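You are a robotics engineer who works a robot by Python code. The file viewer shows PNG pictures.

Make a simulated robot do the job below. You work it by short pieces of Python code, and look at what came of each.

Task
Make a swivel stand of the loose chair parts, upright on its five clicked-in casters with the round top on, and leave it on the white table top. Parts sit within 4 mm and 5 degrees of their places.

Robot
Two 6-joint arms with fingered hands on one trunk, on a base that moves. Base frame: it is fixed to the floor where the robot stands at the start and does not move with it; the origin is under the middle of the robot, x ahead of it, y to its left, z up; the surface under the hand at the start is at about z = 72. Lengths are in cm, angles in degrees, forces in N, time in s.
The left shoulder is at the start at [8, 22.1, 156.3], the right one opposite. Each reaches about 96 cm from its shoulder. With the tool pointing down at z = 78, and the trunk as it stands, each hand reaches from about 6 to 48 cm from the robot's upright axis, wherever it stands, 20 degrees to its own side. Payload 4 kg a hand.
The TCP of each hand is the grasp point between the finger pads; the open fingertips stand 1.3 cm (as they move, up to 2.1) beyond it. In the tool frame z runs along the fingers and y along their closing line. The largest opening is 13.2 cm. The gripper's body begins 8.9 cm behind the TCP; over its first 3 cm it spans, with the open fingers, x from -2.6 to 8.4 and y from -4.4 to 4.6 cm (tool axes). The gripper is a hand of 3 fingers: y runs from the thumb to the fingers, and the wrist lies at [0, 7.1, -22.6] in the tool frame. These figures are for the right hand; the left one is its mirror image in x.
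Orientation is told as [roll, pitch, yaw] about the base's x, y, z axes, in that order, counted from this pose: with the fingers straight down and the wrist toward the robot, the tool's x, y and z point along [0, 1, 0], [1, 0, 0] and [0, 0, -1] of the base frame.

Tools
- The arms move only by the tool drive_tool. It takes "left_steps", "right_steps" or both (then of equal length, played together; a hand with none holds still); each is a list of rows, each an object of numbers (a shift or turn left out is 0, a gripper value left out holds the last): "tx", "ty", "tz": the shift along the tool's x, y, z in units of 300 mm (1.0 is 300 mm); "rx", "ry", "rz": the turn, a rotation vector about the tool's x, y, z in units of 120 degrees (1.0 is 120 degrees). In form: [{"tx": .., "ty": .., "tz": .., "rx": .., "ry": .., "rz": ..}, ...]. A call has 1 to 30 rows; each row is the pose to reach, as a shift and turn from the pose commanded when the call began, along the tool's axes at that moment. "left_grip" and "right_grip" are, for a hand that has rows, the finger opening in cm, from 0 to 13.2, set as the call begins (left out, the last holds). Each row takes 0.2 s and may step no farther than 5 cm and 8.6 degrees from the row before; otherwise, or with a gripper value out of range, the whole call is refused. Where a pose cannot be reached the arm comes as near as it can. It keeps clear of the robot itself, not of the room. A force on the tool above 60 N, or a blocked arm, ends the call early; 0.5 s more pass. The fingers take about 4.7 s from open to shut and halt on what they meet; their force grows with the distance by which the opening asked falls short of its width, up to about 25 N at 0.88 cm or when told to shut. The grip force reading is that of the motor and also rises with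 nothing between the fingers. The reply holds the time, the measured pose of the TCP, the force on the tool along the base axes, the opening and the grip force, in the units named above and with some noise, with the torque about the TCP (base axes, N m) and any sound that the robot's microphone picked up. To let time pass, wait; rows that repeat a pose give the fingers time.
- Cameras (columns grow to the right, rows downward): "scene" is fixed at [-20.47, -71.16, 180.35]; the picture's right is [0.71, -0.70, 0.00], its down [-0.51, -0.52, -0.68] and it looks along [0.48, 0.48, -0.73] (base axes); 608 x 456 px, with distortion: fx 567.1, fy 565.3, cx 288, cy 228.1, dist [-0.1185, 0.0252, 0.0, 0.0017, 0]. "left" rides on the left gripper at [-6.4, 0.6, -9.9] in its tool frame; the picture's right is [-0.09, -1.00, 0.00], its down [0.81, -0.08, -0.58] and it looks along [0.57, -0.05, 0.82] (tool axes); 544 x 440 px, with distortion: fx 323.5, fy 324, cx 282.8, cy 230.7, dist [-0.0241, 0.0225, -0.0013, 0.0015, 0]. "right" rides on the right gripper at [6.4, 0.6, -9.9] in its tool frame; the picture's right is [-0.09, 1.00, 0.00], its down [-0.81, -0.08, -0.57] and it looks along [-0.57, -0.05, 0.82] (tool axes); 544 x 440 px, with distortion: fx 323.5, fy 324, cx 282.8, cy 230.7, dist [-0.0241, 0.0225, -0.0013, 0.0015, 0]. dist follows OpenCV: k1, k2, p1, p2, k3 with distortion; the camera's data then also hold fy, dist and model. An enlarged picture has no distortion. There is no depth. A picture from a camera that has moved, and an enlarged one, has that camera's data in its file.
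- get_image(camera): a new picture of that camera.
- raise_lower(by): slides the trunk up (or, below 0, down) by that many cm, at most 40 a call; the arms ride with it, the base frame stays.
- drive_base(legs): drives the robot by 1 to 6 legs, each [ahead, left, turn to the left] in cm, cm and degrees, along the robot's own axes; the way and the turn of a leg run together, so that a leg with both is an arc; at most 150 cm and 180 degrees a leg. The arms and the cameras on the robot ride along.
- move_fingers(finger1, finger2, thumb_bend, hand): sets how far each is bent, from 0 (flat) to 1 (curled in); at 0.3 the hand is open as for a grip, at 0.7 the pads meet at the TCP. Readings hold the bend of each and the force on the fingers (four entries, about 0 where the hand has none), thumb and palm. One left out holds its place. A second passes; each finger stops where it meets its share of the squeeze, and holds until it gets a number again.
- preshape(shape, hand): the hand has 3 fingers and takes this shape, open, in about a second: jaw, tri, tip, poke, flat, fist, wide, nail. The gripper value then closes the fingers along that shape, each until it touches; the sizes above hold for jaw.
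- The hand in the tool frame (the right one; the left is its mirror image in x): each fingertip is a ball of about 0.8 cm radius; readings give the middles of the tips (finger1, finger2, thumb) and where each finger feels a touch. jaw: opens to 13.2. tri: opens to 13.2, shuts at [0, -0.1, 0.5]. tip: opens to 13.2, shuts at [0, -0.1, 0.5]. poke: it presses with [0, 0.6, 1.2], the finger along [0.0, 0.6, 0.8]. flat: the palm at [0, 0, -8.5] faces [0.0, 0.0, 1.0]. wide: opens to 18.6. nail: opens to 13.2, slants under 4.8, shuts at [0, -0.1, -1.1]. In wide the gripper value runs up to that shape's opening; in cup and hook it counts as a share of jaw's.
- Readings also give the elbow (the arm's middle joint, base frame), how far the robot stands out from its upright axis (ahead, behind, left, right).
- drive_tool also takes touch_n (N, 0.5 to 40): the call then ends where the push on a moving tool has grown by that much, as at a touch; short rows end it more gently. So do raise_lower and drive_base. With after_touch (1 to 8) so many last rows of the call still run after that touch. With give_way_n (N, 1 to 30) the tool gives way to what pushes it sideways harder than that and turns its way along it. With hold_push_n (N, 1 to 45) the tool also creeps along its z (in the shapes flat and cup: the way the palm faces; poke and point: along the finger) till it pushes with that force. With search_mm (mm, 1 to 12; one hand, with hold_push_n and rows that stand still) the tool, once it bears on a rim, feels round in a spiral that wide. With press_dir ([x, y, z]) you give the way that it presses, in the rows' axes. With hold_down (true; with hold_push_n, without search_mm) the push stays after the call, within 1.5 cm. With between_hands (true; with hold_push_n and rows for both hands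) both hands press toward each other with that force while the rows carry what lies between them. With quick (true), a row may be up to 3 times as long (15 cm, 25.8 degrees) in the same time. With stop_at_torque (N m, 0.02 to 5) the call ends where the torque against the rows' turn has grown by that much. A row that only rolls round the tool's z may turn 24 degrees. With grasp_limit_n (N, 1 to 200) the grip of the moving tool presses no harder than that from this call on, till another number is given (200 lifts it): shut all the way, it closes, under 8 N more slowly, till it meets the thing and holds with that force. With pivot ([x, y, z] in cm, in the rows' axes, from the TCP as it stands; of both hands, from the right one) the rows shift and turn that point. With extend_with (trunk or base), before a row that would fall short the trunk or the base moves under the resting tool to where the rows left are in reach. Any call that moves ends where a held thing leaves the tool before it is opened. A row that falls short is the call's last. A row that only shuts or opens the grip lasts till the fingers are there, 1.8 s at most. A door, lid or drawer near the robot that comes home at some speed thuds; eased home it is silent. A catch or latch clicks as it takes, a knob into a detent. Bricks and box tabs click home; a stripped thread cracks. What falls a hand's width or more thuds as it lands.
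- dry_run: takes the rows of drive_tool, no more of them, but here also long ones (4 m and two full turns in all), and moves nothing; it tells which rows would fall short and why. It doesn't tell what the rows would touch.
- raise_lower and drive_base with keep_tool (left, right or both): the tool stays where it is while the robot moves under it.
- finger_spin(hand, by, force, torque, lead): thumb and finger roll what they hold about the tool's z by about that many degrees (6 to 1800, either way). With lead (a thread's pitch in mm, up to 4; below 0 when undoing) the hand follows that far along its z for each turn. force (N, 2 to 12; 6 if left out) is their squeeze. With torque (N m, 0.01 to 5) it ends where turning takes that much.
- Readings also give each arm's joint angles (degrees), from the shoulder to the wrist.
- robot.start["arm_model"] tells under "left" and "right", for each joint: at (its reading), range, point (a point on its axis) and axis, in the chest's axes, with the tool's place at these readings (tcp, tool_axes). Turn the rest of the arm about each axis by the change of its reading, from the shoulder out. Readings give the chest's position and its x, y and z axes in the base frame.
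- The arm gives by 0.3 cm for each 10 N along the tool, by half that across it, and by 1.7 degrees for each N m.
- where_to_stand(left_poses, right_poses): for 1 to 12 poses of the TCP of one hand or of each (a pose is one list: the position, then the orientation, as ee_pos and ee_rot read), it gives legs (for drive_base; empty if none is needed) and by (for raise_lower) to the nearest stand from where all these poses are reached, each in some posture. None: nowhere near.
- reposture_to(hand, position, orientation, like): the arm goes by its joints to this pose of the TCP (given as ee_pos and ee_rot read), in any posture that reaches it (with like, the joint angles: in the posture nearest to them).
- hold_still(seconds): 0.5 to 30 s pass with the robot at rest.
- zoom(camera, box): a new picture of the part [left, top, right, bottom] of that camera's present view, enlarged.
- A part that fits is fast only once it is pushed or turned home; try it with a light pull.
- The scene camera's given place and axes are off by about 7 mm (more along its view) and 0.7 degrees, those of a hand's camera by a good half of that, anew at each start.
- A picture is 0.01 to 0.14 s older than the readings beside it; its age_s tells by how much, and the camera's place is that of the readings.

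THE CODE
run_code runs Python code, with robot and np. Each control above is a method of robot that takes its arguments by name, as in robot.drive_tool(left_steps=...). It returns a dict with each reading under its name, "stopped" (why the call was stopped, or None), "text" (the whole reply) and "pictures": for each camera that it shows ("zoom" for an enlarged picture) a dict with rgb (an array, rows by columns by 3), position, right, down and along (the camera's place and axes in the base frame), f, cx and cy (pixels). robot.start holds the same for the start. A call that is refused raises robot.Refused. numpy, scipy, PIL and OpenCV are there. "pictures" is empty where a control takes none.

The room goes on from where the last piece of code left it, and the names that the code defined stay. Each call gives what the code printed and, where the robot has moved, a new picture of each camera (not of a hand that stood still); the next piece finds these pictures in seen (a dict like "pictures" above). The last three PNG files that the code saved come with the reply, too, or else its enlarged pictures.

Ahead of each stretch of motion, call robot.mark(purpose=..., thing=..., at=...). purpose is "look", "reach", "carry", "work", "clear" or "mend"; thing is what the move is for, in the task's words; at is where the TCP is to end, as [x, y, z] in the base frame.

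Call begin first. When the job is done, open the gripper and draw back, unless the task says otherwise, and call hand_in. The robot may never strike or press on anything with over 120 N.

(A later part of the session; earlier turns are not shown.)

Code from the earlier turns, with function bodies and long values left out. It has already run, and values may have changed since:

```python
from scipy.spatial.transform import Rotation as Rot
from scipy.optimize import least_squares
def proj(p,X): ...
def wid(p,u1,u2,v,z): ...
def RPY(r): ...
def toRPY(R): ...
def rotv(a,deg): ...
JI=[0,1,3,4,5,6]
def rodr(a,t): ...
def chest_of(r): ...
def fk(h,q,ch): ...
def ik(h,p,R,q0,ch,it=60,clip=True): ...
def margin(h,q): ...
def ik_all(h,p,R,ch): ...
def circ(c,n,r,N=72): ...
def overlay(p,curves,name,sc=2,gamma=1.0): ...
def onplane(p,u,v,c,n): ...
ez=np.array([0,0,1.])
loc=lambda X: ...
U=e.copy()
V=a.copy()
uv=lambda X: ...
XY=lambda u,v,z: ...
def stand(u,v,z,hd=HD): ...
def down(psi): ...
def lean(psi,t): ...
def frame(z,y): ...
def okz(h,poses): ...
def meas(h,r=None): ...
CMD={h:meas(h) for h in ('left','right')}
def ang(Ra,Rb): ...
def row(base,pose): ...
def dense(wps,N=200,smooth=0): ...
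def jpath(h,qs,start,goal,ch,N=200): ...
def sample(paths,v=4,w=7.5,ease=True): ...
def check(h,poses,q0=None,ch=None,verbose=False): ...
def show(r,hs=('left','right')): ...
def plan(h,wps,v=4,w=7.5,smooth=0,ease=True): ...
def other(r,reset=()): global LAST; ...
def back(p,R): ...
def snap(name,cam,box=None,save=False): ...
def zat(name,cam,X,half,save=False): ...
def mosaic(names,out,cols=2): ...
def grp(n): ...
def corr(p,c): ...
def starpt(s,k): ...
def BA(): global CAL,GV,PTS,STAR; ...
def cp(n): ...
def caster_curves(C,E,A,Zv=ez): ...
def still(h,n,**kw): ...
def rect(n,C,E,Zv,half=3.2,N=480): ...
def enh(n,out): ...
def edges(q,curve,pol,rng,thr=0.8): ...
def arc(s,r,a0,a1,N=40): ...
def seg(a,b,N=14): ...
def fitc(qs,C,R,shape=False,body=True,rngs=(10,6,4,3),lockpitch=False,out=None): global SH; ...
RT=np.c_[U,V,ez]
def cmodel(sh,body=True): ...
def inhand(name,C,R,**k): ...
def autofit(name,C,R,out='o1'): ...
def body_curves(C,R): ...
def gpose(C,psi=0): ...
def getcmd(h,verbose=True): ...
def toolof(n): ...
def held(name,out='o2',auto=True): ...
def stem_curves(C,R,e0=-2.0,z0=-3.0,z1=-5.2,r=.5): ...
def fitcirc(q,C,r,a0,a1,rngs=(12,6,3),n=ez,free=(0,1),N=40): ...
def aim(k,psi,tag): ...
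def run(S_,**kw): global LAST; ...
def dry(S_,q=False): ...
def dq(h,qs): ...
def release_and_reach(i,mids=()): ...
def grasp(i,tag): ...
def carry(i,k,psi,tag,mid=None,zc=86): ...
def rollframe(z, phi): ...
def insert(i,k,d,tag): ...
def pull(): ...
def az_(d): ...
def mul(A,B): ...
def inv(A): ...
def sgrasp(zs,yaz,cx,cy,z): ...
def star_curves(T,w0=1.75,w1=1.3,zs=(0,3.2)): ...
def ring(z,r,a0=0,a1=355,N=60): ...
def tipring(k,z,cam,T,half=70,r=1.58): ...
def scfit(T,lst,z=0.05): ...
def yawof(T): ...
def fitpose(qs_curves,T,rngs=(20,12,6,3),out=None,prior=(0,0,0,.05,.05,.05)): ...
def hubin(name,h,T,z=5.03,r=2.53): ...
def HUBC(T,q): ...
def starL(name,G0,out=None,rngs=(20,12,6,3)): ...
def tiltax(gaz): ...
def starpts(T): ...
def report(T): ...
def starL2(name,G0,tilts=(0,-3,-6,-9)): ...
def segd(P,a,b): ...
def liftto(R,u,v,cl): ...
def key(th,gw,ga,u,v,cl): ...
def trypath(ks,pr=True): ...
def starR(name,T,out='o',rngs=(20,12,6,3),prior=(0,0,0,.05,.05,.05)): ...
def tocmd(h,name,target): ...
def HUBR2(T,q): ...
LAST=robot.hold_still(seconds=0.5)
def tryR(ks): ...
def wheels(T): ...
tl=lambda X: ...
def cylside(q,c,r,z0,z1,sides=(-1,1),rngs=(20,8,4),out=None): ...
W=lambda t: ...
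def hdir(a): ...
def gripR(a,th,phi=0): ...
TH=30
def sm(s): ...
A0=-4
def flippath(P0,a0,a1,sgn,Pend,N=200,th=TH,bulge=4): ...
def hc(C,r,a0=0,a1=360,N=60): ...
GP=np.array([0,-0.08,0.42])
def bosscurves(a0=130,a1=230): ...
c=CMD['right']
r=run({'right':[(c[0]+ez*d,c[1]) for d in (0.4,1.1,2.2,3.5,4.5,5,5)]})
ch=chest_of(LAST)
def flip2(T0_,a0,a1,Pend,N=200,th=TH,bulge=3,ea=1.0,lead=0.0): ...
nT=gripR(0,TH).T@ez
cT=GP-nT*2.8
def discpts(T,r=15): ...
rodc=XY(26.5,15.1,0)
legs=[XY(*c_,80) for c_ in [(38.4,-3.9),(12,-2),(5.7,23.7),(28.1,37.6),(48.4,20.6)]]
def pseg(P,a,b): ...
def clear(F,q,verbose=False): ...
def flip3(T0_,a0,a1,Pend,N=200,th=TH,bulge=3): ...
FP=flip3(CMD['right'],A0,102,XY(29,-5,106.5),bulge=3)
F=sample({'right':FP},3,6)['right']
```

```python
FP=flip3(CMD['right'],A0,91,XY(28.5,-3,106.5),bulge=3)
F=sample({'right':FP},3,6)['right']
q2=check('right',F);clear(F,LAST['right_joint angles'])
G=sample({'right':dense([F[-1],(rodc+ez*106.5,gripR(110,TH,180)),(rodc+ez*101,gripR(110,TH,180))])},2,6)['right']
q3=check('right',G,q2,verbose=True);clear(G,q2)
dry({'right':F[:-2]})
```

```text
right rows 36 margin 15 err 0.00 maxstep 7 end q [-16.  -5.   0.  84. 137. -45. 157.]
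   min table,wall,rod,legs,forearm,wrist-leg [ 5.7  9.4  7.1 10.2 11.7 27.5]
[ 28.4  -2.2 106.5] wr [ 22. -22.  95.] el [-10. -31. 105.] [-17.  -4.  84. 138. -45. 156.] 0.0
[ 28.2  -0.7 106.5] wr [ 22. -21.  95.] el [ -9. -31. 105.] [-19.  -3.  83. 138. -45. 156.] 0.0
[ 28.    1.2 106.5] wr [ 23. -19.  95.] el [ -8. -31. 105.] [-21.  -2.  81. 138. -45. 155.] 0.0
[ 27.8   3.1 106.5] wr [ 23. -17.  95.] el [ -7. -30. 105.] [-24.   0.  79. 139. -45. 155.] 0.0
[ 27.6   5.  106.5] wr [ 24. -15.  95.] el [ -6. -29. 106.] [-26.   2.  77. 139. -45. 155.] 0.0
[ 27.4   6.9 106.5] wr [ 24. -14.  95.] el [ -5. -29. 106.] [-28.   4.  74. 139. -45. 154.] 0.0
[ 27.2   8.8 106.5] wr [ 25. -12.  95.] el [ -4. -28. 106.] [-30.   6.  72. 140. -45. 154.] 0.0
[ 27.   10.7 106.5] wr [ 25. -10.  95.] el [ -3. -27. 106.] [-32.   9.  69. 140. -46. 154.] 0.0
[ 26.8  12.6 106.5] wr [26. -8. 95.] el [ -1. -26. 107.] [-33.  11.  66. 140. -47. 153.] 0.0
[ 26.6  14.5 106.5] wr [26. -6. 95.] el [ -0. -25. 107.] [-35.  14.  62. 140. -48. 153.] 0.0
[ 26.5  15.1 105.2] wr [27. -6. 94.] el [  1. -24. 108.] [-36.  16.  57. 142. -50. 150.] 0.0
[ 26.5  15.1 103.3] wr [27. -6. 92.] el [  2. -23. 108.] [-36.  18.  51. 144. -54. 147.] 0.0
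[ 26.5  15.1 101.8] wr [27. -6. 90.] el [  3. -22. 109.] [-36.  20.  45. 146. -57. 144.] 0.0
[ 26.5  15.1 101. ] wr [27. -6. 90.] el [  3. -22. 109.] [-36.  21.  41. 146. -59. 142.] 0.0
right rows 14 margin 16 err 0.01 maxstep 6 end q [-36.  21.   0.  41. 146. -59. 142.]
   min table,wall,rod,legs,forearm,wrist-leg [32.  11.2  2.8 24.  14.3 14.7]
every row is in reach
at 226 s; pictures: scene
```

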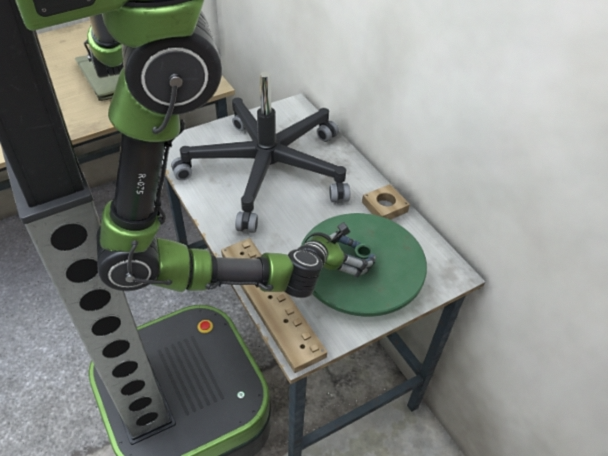

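```python
r=run(sample({'right':FP[:56]},3,6))
def hz(name,half=150):
    T=meas('right');return zat(name,'right',T[0]+T[1]@GP,half)
T=meas('right')
snap('f1R','right');hz('f1Rz',130);zat('f1L','left',T[0],90);zat('f1S','scene',T[0],100)
mosaic(['f1R','f1Rz','f1L','f1S'],'m')
```

```text
t 228.6 stopped: None chest [13.09, 8.81, 142.89]
right pos [ 56.   -18.61  92.99] uv [ 30.97 -24.04  92.99] rot [59.8, 49.4, -83.8] err [0.07 0.06 0.04] 0.43 
   F [-0.3, 0.0, -10.7] T [-0.21, -0.01, -0.01] w 3.55 gf 25.1 ff [14.1, 15.6, 0.1, 0.0, 21.3, 0.0] 
   tips [[1.17, 2.43, 0.54], [-1.25, 2.49, 0.54], [0.03, -2.71, 0.3]] q [22.7, -9.4, 0.0, 88.2, 103.2, -94.9, 44.1]
  + right_touch [[1.12, 1.86, 0.42], [-1.1, 1.95, 0.62], [-0.1, -2.1, 0.17]]
  + right joints allow a turn about the tool's z of [110.0, -220.0]
at 229 s; pictures: scene, right, m.png
```

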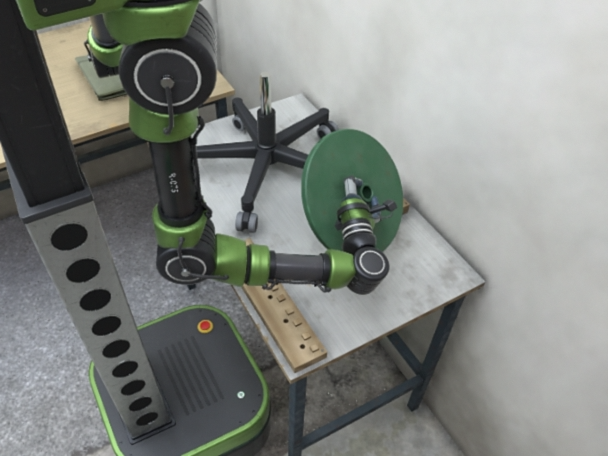

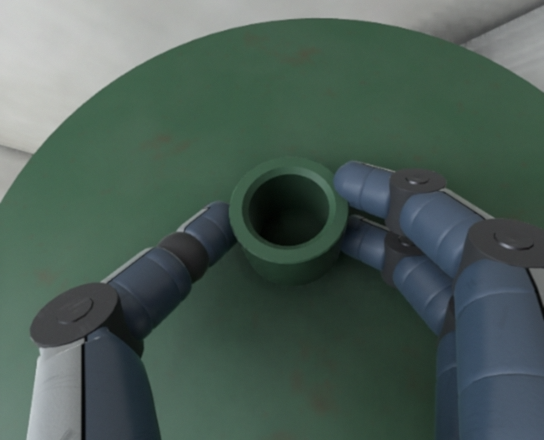

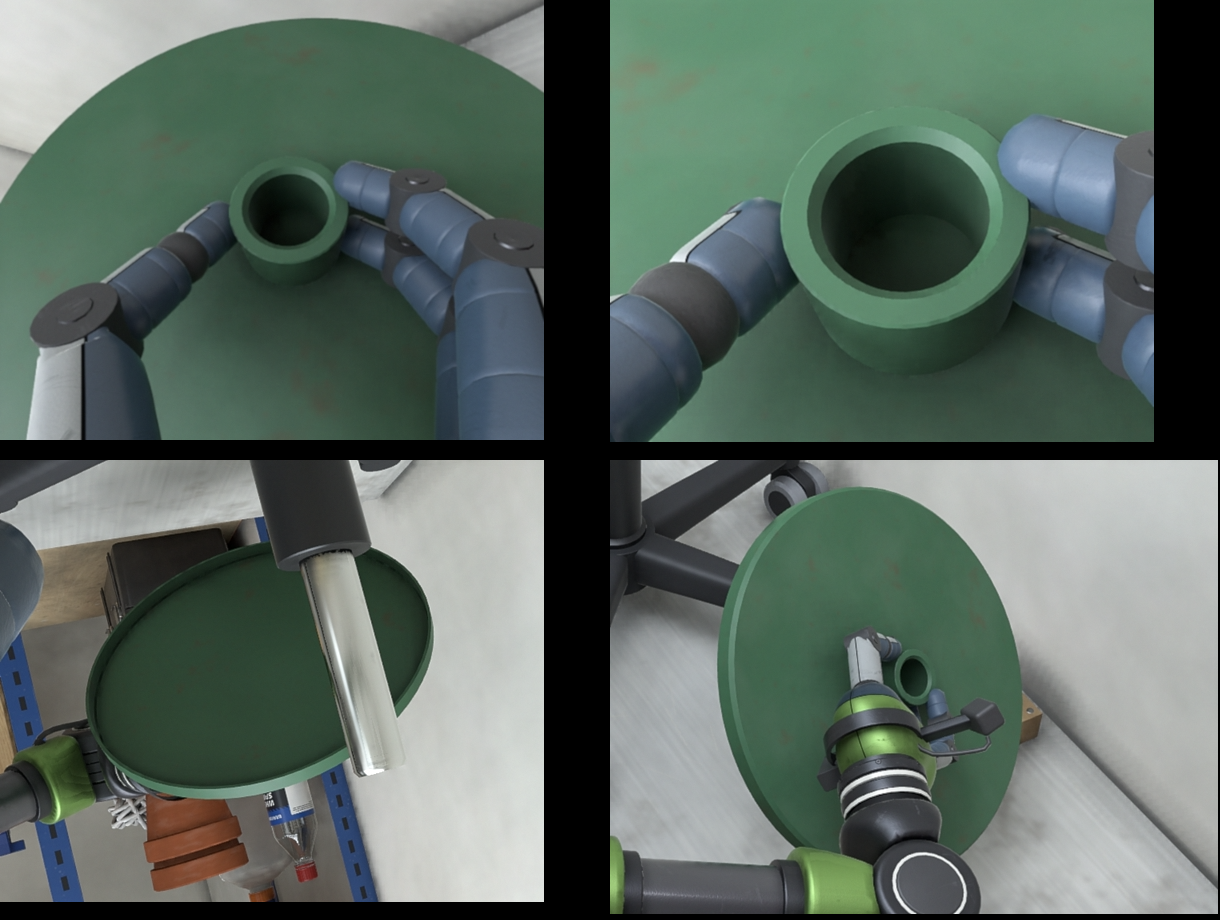

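```python
S2=sample({'right':FP[55:]},3,6);print(len(S2['right']))
r=run(S2)
T=meas('right')
snap('f2R','right');hz('f2Rz',130);zat('f2L','left',T[0],110);zat('f2S','scene',T[0],110)
mosaic(['f2R','f2Rz','f2L','f2S'],'m')
```

```text
27
t 235.2 stopped: None chest [13.19, 8.92, 142.88]
right pos [ 59.41   2.38 106.35] uv [ 28.5   -2.92 106.35] rot [-119.6, 0.0, 165.2] err [ 0.02  0.07 -0.15] 0.41 
   F [0.0, -0.5, -12.0] T [-0.04, 0.04, -0.01] w 3.63 gf 25.1 ff [13.0, 16.4, 0.0, 0.0, 25.4, 0.1] 
   tips [[1.23, 2.29, 0.54], [-1.22, 2.33, 0.51], [0.01, -2.79, 0.33]] q [-16.1, -5.7, 0.0, 85.4, 136.8, -44.9, 156.8]
  + right_touch [[1.12, 1.8, 0.35], [-1.23, 1.93, 0.78], [-0.1, -2.23, 0.22]]
  + right joints allow a turn about the tool's z of [10.0, -100.0]
at 235 s; pictures: scene, right, m.png
```

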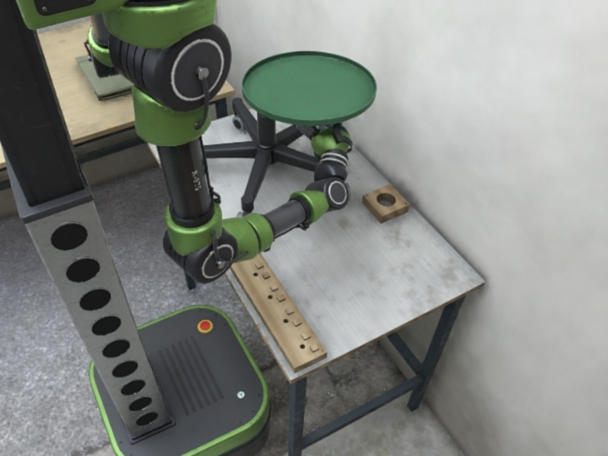

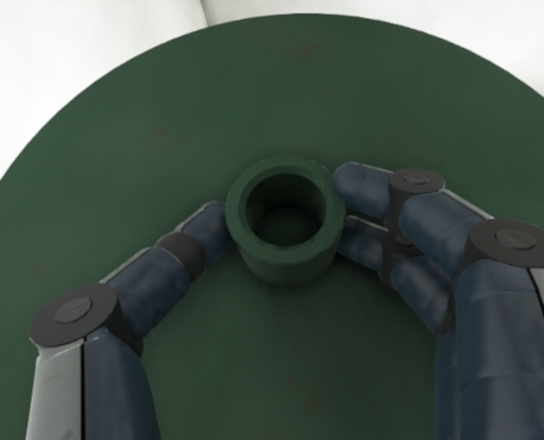

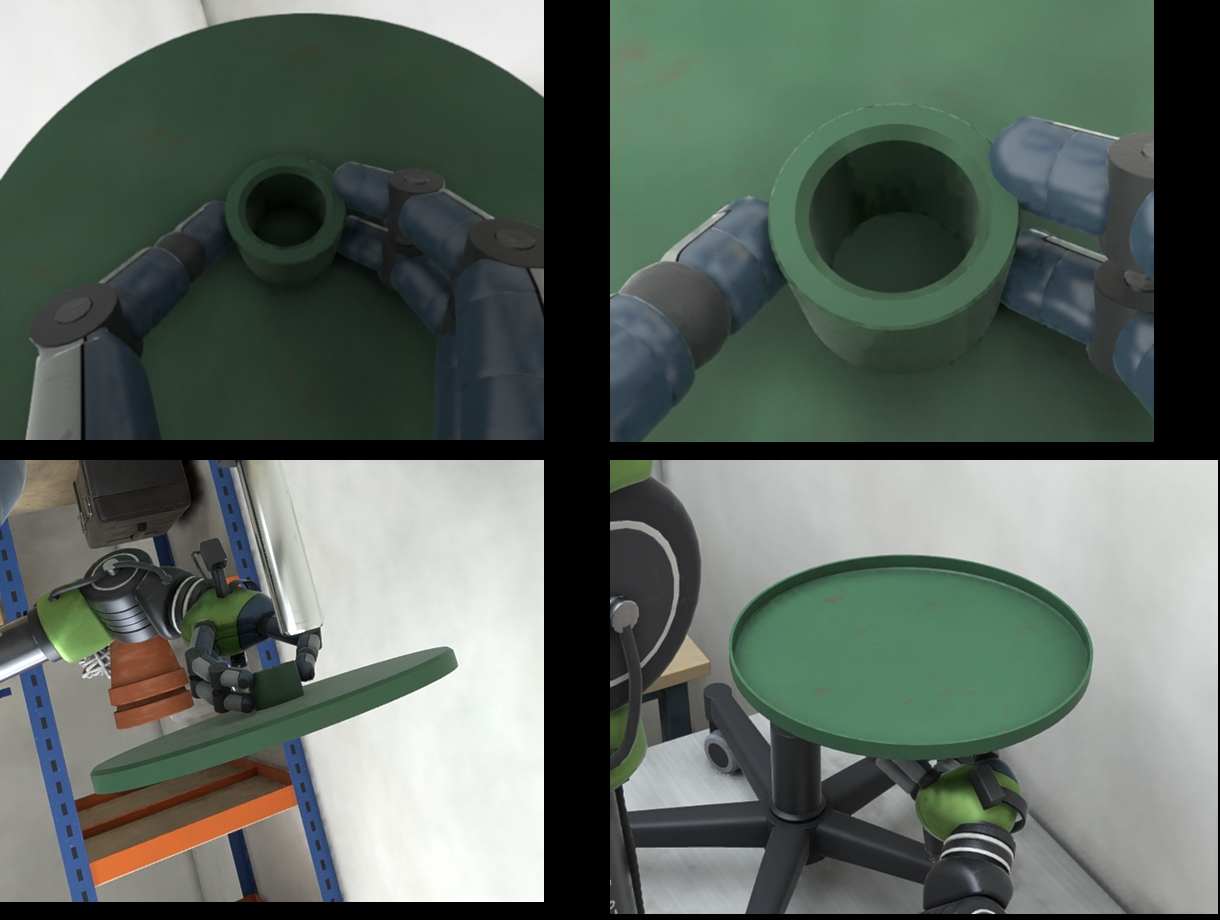

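```python
def inhand(nR,nZ,init=None,out=None,rr=14.95):
    Tt=toolof(nZ);T1=toolof(nR)
    q1=dict(cp(nR));Rrel=Tt[1]@T1[1].T
    q1['position']=Tt[0]+Rrel@(np.array(q1['position'])-T1[0])
    for k in ('right','down','along'):q1[k]=Rrel@np.array(q1[k])
    init=init or (np.array([0.82,-0.16,-0.13]),gripR(0,TH).T@RT)
    T=fitpose([(cp(nZ),bosscurves()),(q1,[ring(-3.25,rr,-38,46,50)])],mul(Tt,init),rngs=(14,8,5,3),out=out)
    H=mul(inv(Tt),T);n=T[1][:,2];print('in tool',H[0].round(2),'n tool',H[1][:,2].round(3),'tilt deg (u,v)',np.degrees(RT.T@n)[:2].round(2),'uv',uv(T[0]))
    return H,T
H0,_=inhand('cR','cRz');H1,_=inhand('lR','lRz');H2,T2=inhand('f2R','f2Rz',out='ih')
W_=lambda T,c:T[0]+c@T[1].T
cs=[ring(0,2.1,0,360),ring(-2.95,14.7,0,360),ring(-3.25,15,0,360),ring(-4.6,15,0,360)]
overlay(cp('f2L'),[W_(T2,c) for c in cs],'o1');overlay(cp('f2S'),[W_(T2,c) for c in cs],'o2')
```

```text
fit med 0.41 n 266
in tool [ 0.84 -0.16 -0.22] n tool [ 0.86  0.01 -0.51] tilt deg (u,v) [-0.47 -0.09] uv [ 28.3  -30.35  76.63]
fit med 0.45 n 265
in tool [ 0.77 -0.16 -0.2 ] n tool [ 0.86  0.01 -0.51] tilt deg (u,v) [-0.77 -0.57] uv [ 28.07 -30.46  81.34]
fit med 0.64 n 264
in tool [ 0.82 -0.11 -0.27] n tool [ 0.84  0.03 -0.53] tilt deg (u,v) [-1.49 -2.49] uv [ 28.54  -2.79 105.46]
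at 235 s; pictures: ih1.png, o1.png, o2.png
```

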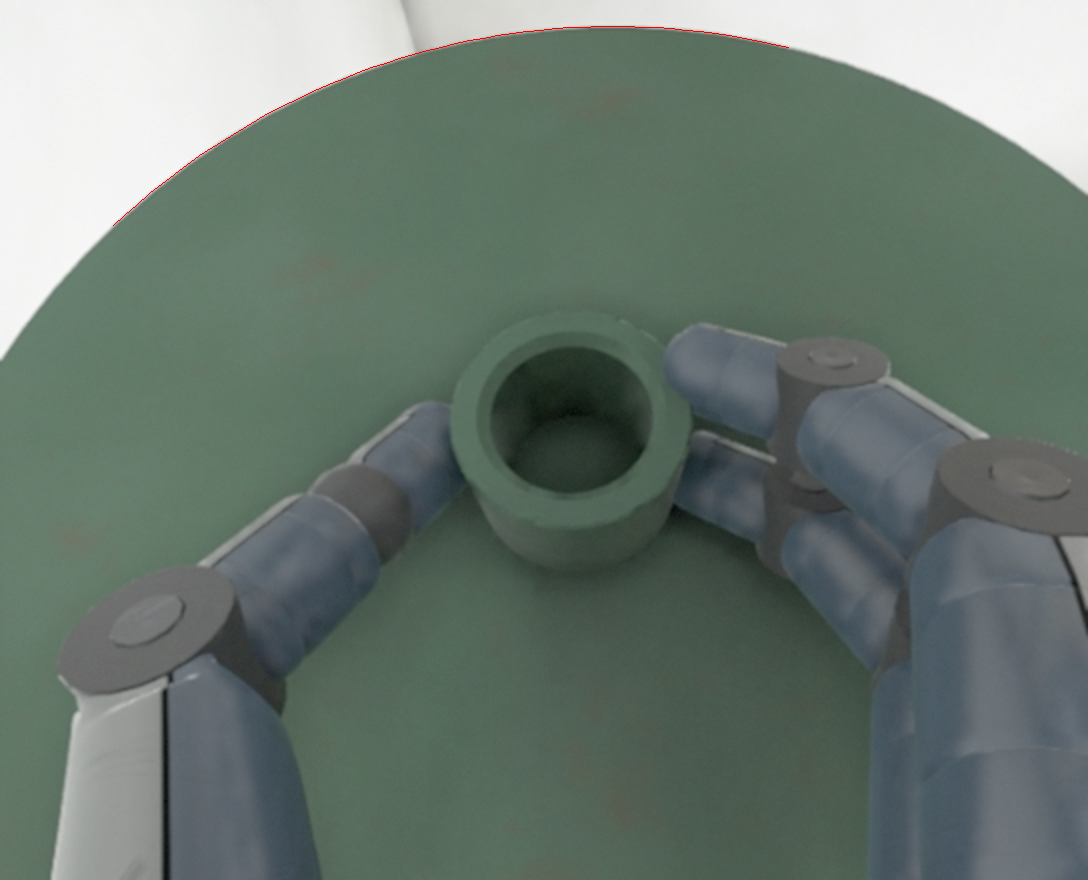

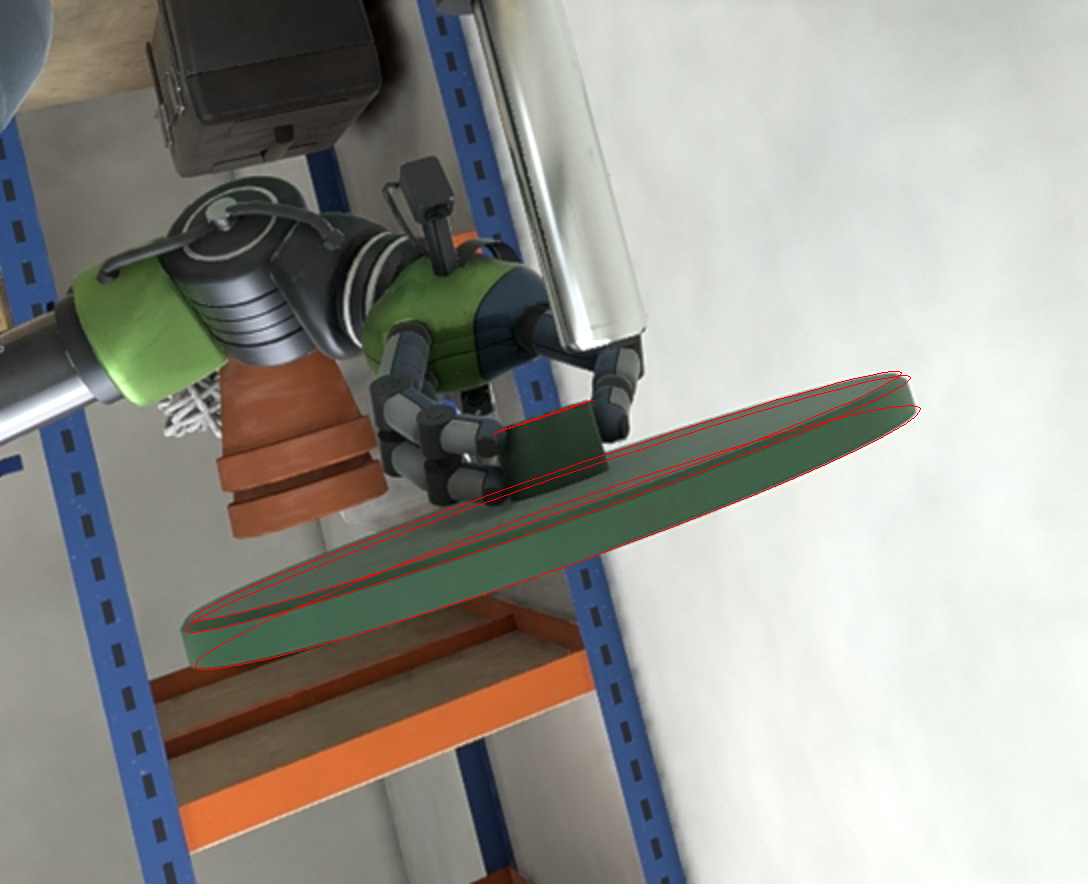

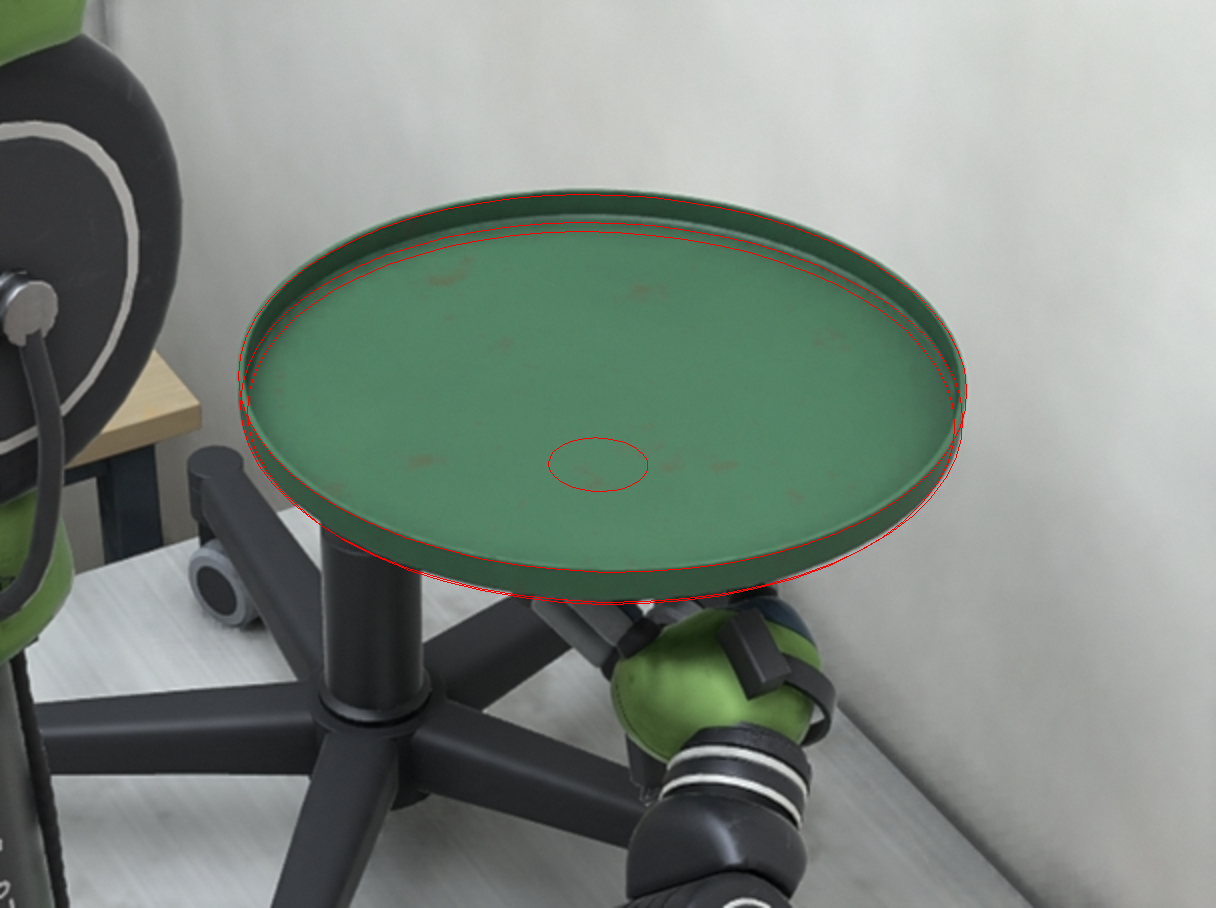

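```python
def azin(T,q): d=T[1].T@(np.array(q['position'])-T[0]);return np.degrees(np.arctan2(d[1],d[0]))
def fitdisc(nL,nS,T,out=None):
    res=[]
    qL=cp(nL);a=azin(T,qL)
    cL=[ring(-4.6,15,a-80,a+80,60),ring(-3.25,15,a-75,a+75,50),ring(-2.95,14.7,a+95,a+135,25),ring(-2.95,14.7,a-135,a-95,25)]
    TL=fitpose([(qL,cL)],T,rngs=(6,4,2),out=out and out+'L',prior=(.3,.3,.3,.05,.05,5))
    qS=cp(nS);a=azin(T,qS)
    cS=[ring(-4.6,15,a+85,a+275,90),ring(-3.2,14.98,a-85,a+85,80)]
    TS=fitpose([(qS,cS)],T,rngs=(8,4,2),out=out and out+'S',prior=(.3,.3,.3,.05,.05,5))
    for nm,t in (('L',TL),('S',TS)):print(nm,uv(t[0]),np.degrees(RT.T@t[1][:,2])[:2].round(2))
    return TL,TS
TL,TS=fitdisc('f2L','f2S',T2,'fd')
```

```text
fit med 0.25 n 166
fit med 0.25 n 176
L [ 28.37  -2.97 105.4 ] [-1.36 -2.1 ]
S [ 28.87  -2.26 105.25] [-1.12 -2.28]
at 235 s; pictures: fdL0.png, fdS0.png
```

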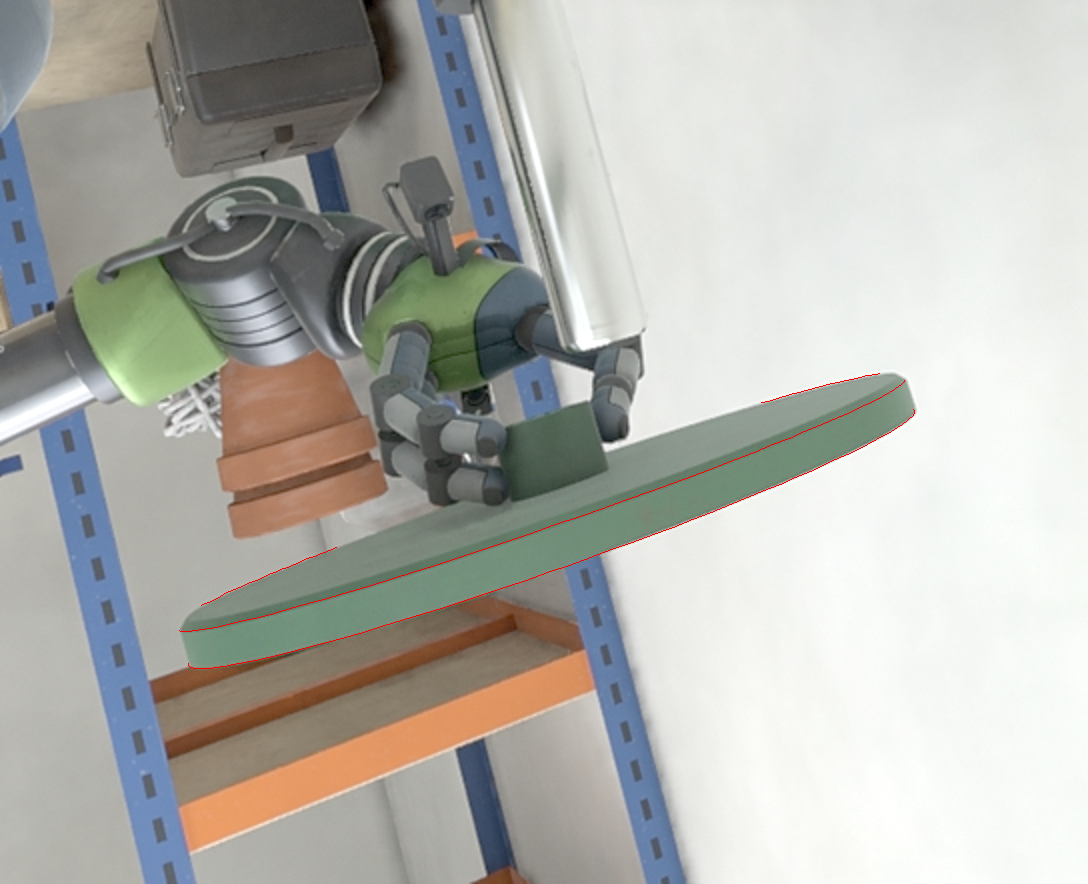

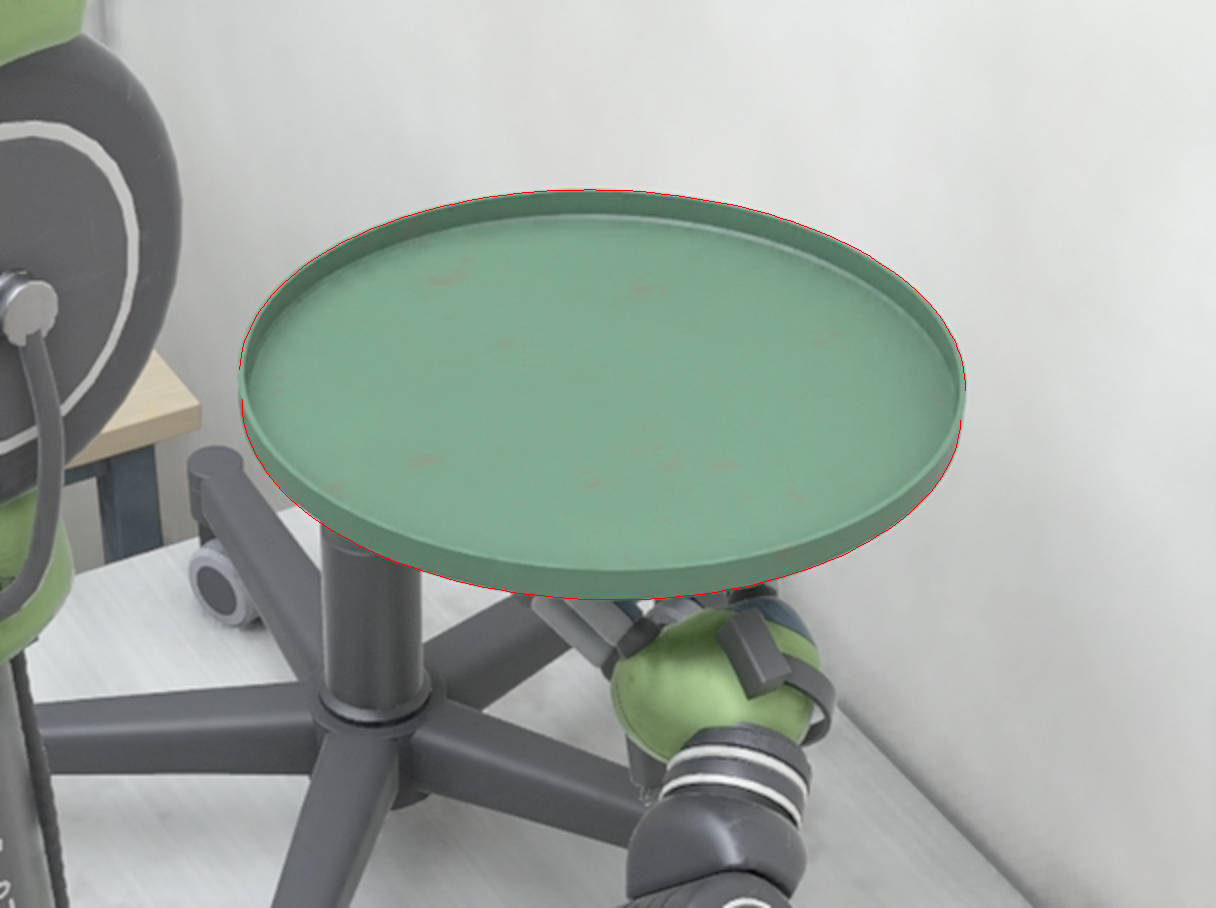

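```python
def level(nuv):
    n=RT@np.r_[np.radians(nuv),-1];n/=np.linalg.norm(n);return Rot.from_rotvec(np.cross(n,-ez)).as_matrix()
Tt=toolof('f2Rz')
Rw=rotv(ez,19)@level([-1.27,-2.2])@Tt[1]
tg=tocmd('right','f2Rz',(rodc+ez*104.0-Rw@H2[0],Rw))
P=plan('right',[(tg[0]+ez*1.2-hdir(100)*1.5,tg[1]),tg],v=2.2,w=5,smooth=1.2)
check('right',P['right'])
if dry(P):
    r=run(P)
T=meas('right')
snap('a1R','right');hz('a1Rz',150);zat('a1L','left',T[0],125);zat('a1Lz','left',rodc+ez*102,45);zat('a1S','scene',T[0],110)
mosaic(['a1R','a1Rz','a1L','a1Lz'],'m')
```

```text
right rows 10 margin 16 err 0.00 maxstep 5 end q [-36.  17.   0.  53. 145. -54. 147.]
every row is in reach
t 237.8 stopped: None chest [13.26, 8.97, 142.92]
right pos [ 62.25  19.95 105.15] uv [ 26.42  14.75 105.15] rot [-122.1, 0.9, -175.8] err [-0.11 -0.05  0.12] 0.43 
   F [-0.7, 0.2, -11.1] T [-0.01, 0.04, 0.02] w 3.63 gf 24.6 ff [13.1, 16.5, 0.0, 0.1, 25.3, 0.0] 
   tips [[1.23, 2.29, 0.54], [-1.22, 2.33, 0.51], [0.01, -2.79, 0.33]] q [-35.8, 15.8, 0.0, 55.2, 144.8, -53.0, 148.0]
  + right_touch [[1.13, 1.81, 0.3], [-1.16, 1.86, 0.81], [-0.1, -2.24, 0.18]]
  + right joints allow a turn about the tool's z of [10.0, -40.0]
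at 238 s; pictures: scene, right, m.png
```

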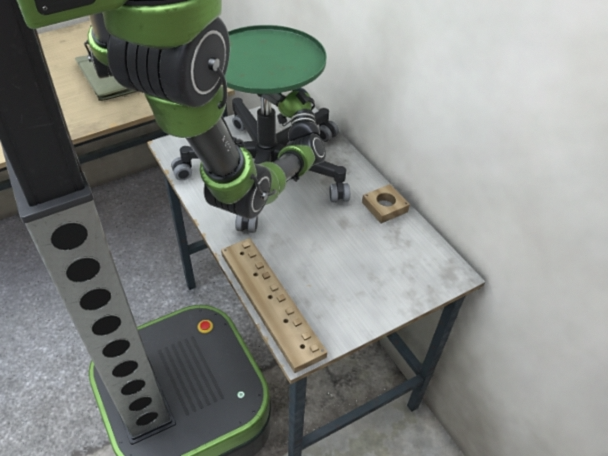

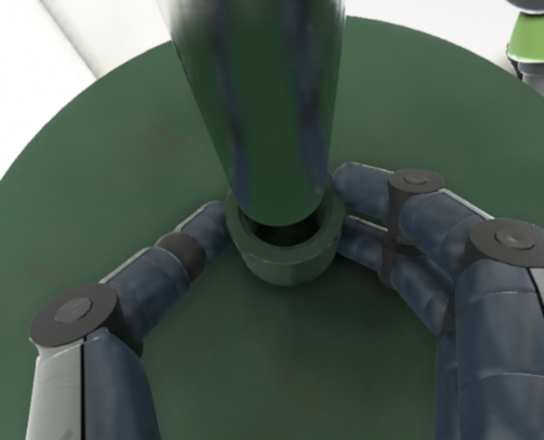

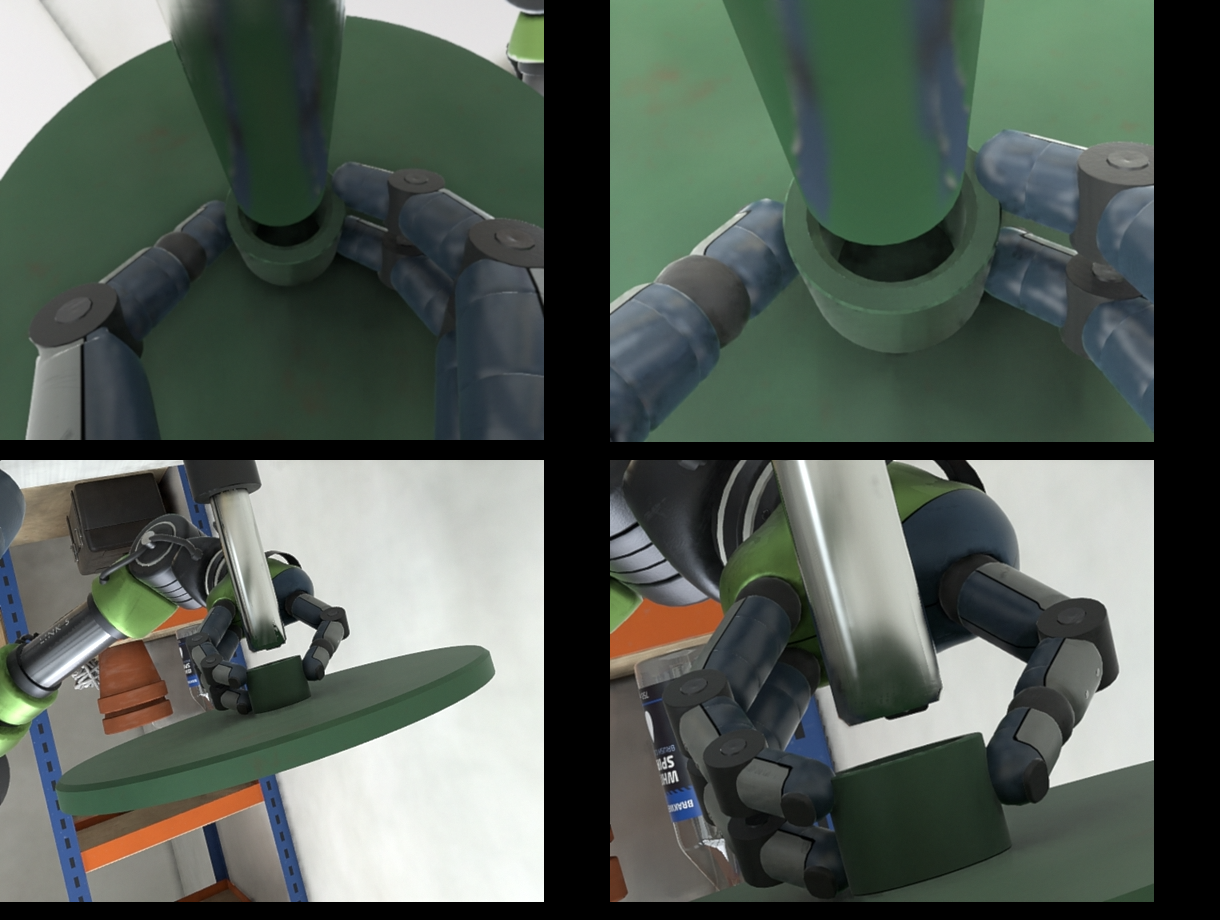

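```python
qz=cp('a1Rz');Tt=toolof('a1Rz');Td=mul(Tt,H2)
q1=dict(cp('a1R'));T1=toolof('a1R');Rrel=Tt[1]@T1[1].T
q1['position']=Tt[0]+Rrel@(np.array(q1['position'])-T1[0])
for k in ('right','down','along'):q1[k]=Rrel@np.array(q1[k])
Td=fitpose([(qz,[ring(-0.22,1.44,125,235,30),ring(-0.05,2.1,80,280),ring(-2.95,2.1,130,230,30)]),(q1,[ring(-3.25,14.95,20,46,25),ring(-3.25,14.95,-36,-10,25)])],Td,rngs=(5,3),out='ih',prior=(3,3,3,.5,.5,5))
print('boss (R)',uv(Td[0]),np.degrees(RT.T@Td[1][:,2])[:2].round(2),'in tool',mul(inv(Tt),Td)[0])
def sil(q,c,r,z0,z1,N=25):
    d=(np.array(q['position'])-c)*[1,1,0];D=np.linalg.norm(d);a=np.degrees(np.arctan2(d@V,d@U));b=np.degrees(np.arccos(r/D))
    return [np.r_[c[:2],0]+r*hdir(a+s*b)+np.outer(np.linspace(z0,z1,N),ez) for s in (-1,1)],a
def fitrod(q,x0,z0=98.6,rngs=(14,8,4,3),tilt=False,out=None):
    def cur(x):
        c=np.r_[x[:2],0];s,a=sil(q,c,1.4,z0,101.8);return s+[hc(c+ez*(x[2]-0.2),1.4,a-55,a+55,30)]
    x=np.array(x0,float)
    for rng in rngs:
        E=[edges(q,k,0,rng,.4) for k in cur(x)]
        o=least_squares(lambda x:np.concatenate([(((proj(q,k)-e_[0])*e_[1]).sum(1))[e_[2]] for k,e_ in zip(cur(x),E)]),x,loss='soft_l1');x=o.x
    print('rod',uv(x),'med %.2f n %d'%(np.median(np.abs(o.fun)),len(o.fun)))
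    if out:overlay(q,cur(x),out,gamma=.7)
    return x
xr=fitrod(qz,rodc+ez*103,out='o1')
dl=xr-Td[0];print('rod-boss along d %.2f left %.2f up %.2f'%(dl@hdir(110),dl@hdir(200),dl[2]))
qL=cp('a1Lz')
n1,x1=cylside(qL,rodc+ez*103,1.4,102.6,97.5,rngs=(10,5,3),out='o2')
n2,x2=cylside(qL,rodc+ez*103,2.1,104.2,106.8,rngs=(10,5,3),out='o3')
TL,TS=fitdisc('a1L','a1S',Td)
```

```text
fit med 0.24 n 164
boss (R) [ 26.47  14.85 103.99] [-0.35  0.19] in tool [ 0.9  -0.12 -0.37]
rod [ 26.54  14.93 102.88] med 0.00 n 77
rod-boss along d 0.05 left -0.10 up -1.11
side n [-0.96 -0.29  0.  ] offset 0.07 tilt 0.80 r 1.36 med 0.56
side n [-0.96 -0.29  0.  ] offset 0.13 tilt 0.78 r 2.07 med 0.98
fit med 0.35 n 163
fit med 0.51 n 153
L [ 26.29  15.05 104.09] [-0.38  0.27]
S [ 28.34  17.95 102.31] [0.05 0.96]
at 238 s; pictures: o1.png, o2.png, o3.png
```

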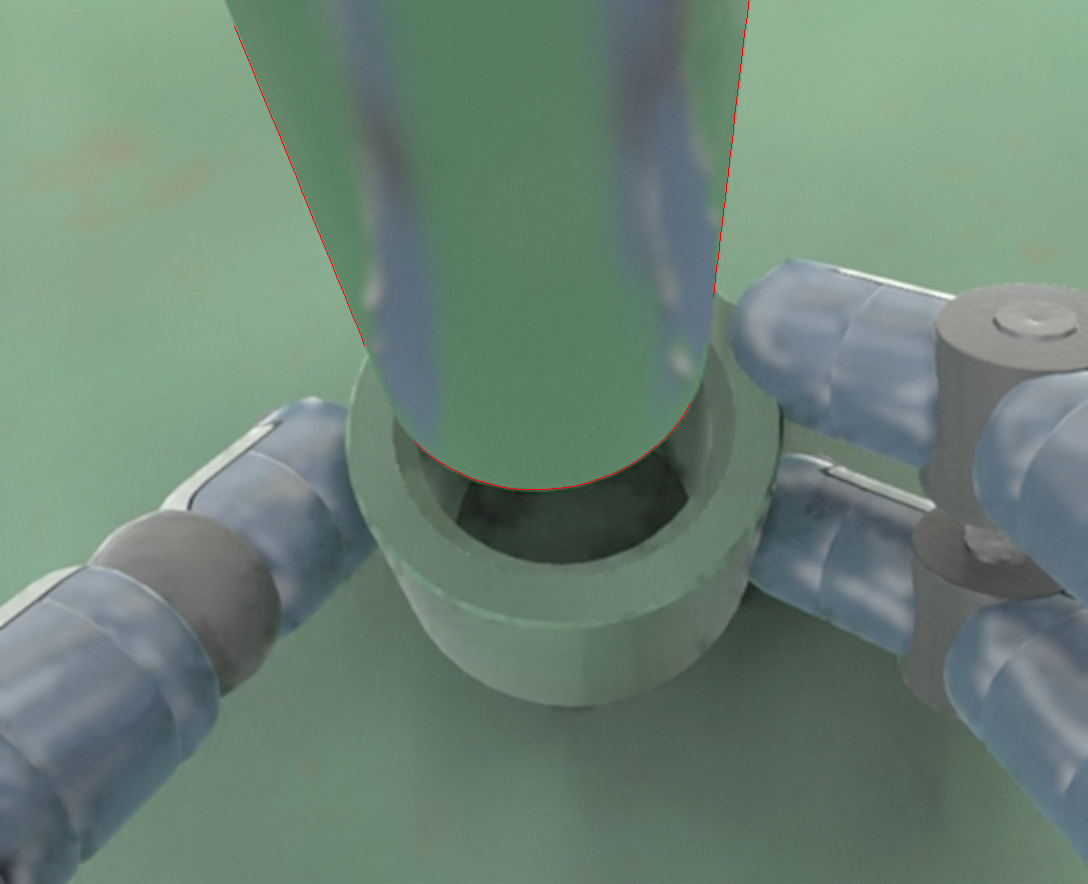

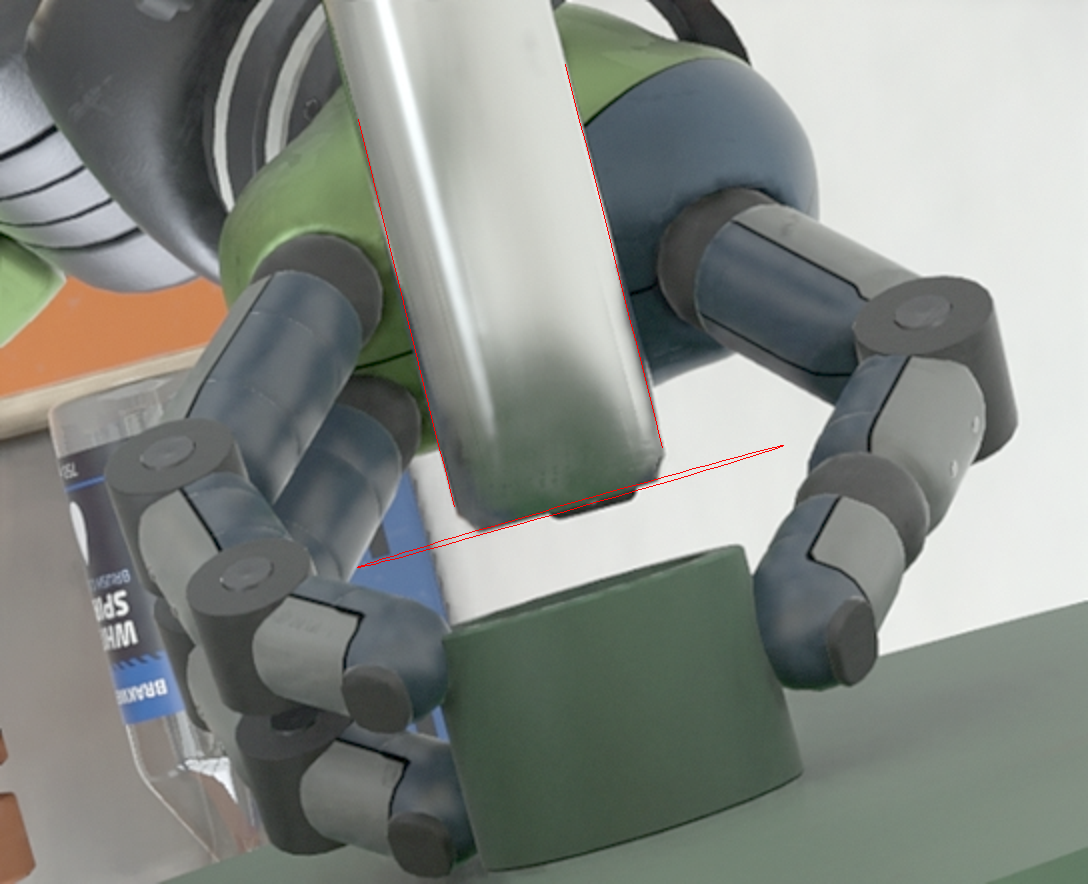

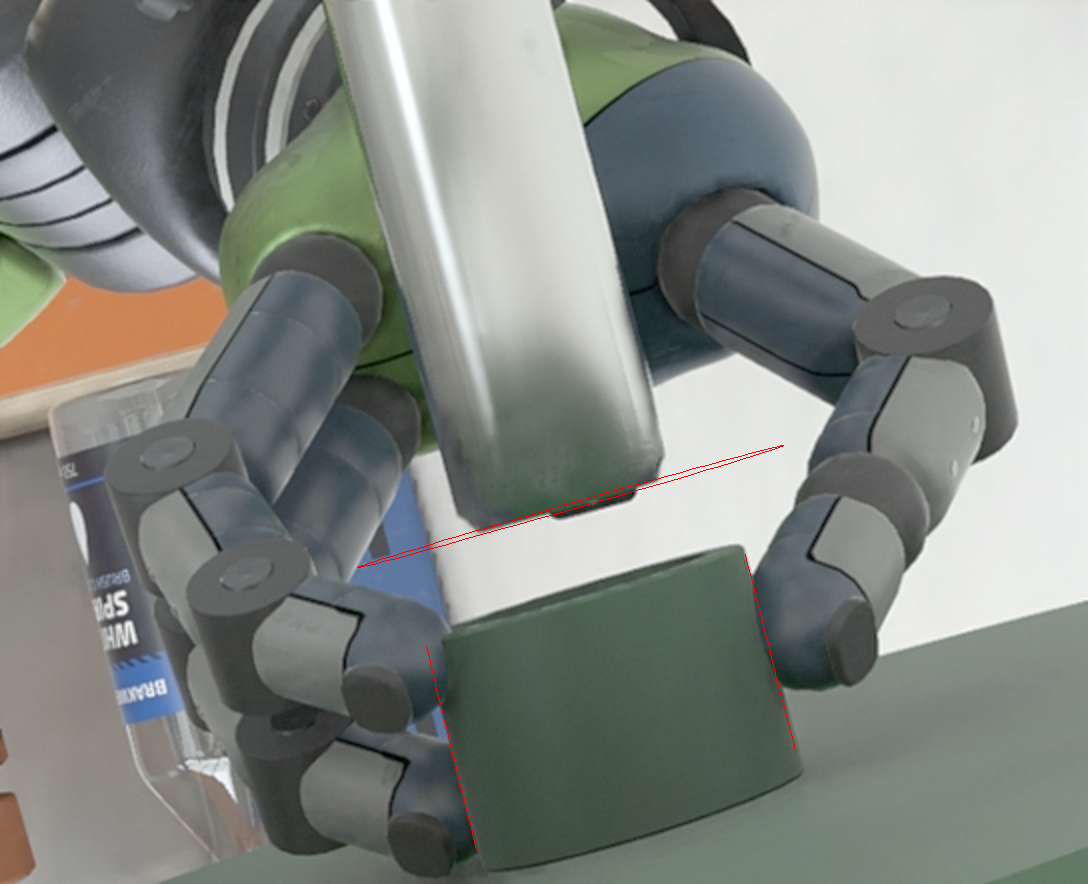

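```python
c=CMD['right'];Rn=level([-0.3,0.2])@c[1]
p0=c[0]+hdir(110)*0.05-hdir(200)*0.08
zs=np.r_[0.25,0.6,0.9,np.arange(1.2,4.65,0.3)]
Z_A=meas('right')[0][2]
r=run({'right':[(p0-ez*d,Rn) for d in zs]},touch_n=5)
print('descent',Z_A-meas('right')[0][2])
T=meas('right')
snap('a2R','right');hz('a2Rz',150);zat('a2L','left',T[0],125);zat('a2Lz','left',rodc+ez*102,45);zat('a2S','scene',T[0],110)
mosaic(['a2R','a2S','a2L','a2Lz'],'m')
```

```text
t 241.5 stopped: stopped in row 15 (right hand): the force on the tool changed by as much as was asked; the commanded pose now lies on the row's line, as far along as the tool got chest [13.15, 8.92, 142.97]
right pos [ 62.53  20.12 101.04] uv [ 26.64  14.99 101.04] rot [-121.8, 1.2, -175.8] err [0.09 0.09 0.02] 0.35 
   F [-2.1, -2.0, -5.3] T [-0.04, 0.06, -0.02] w 3.66 gf 25.1 ff [13.3, 14.0, 0.1, 0.0, 24.5, 0.0] 
   tips [[1.23, 2.29, 0.54], [-1.22, 2.33, 0.51], [0.01, -2.79, 0.33]] q [-35.8, 21.9, 0.0, 38.1, 148.5, -62.2, 140.6]
  + right_touch [[1.08, 1.77, 0.31], [-1.21, 1.82, 0.59], [-0.12, -2.34, 0.25]]
  + right joints allow a turn about the tool's z of [20.0, -10.0]
  + stopped in row 15 (right hand) the force on the tool changed by as much as was asked; the commanded pose now lies on the row's line, as far along as the tool got
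descent 4.109999999999999
at 242 s; pictures: scene, right, m.png
```

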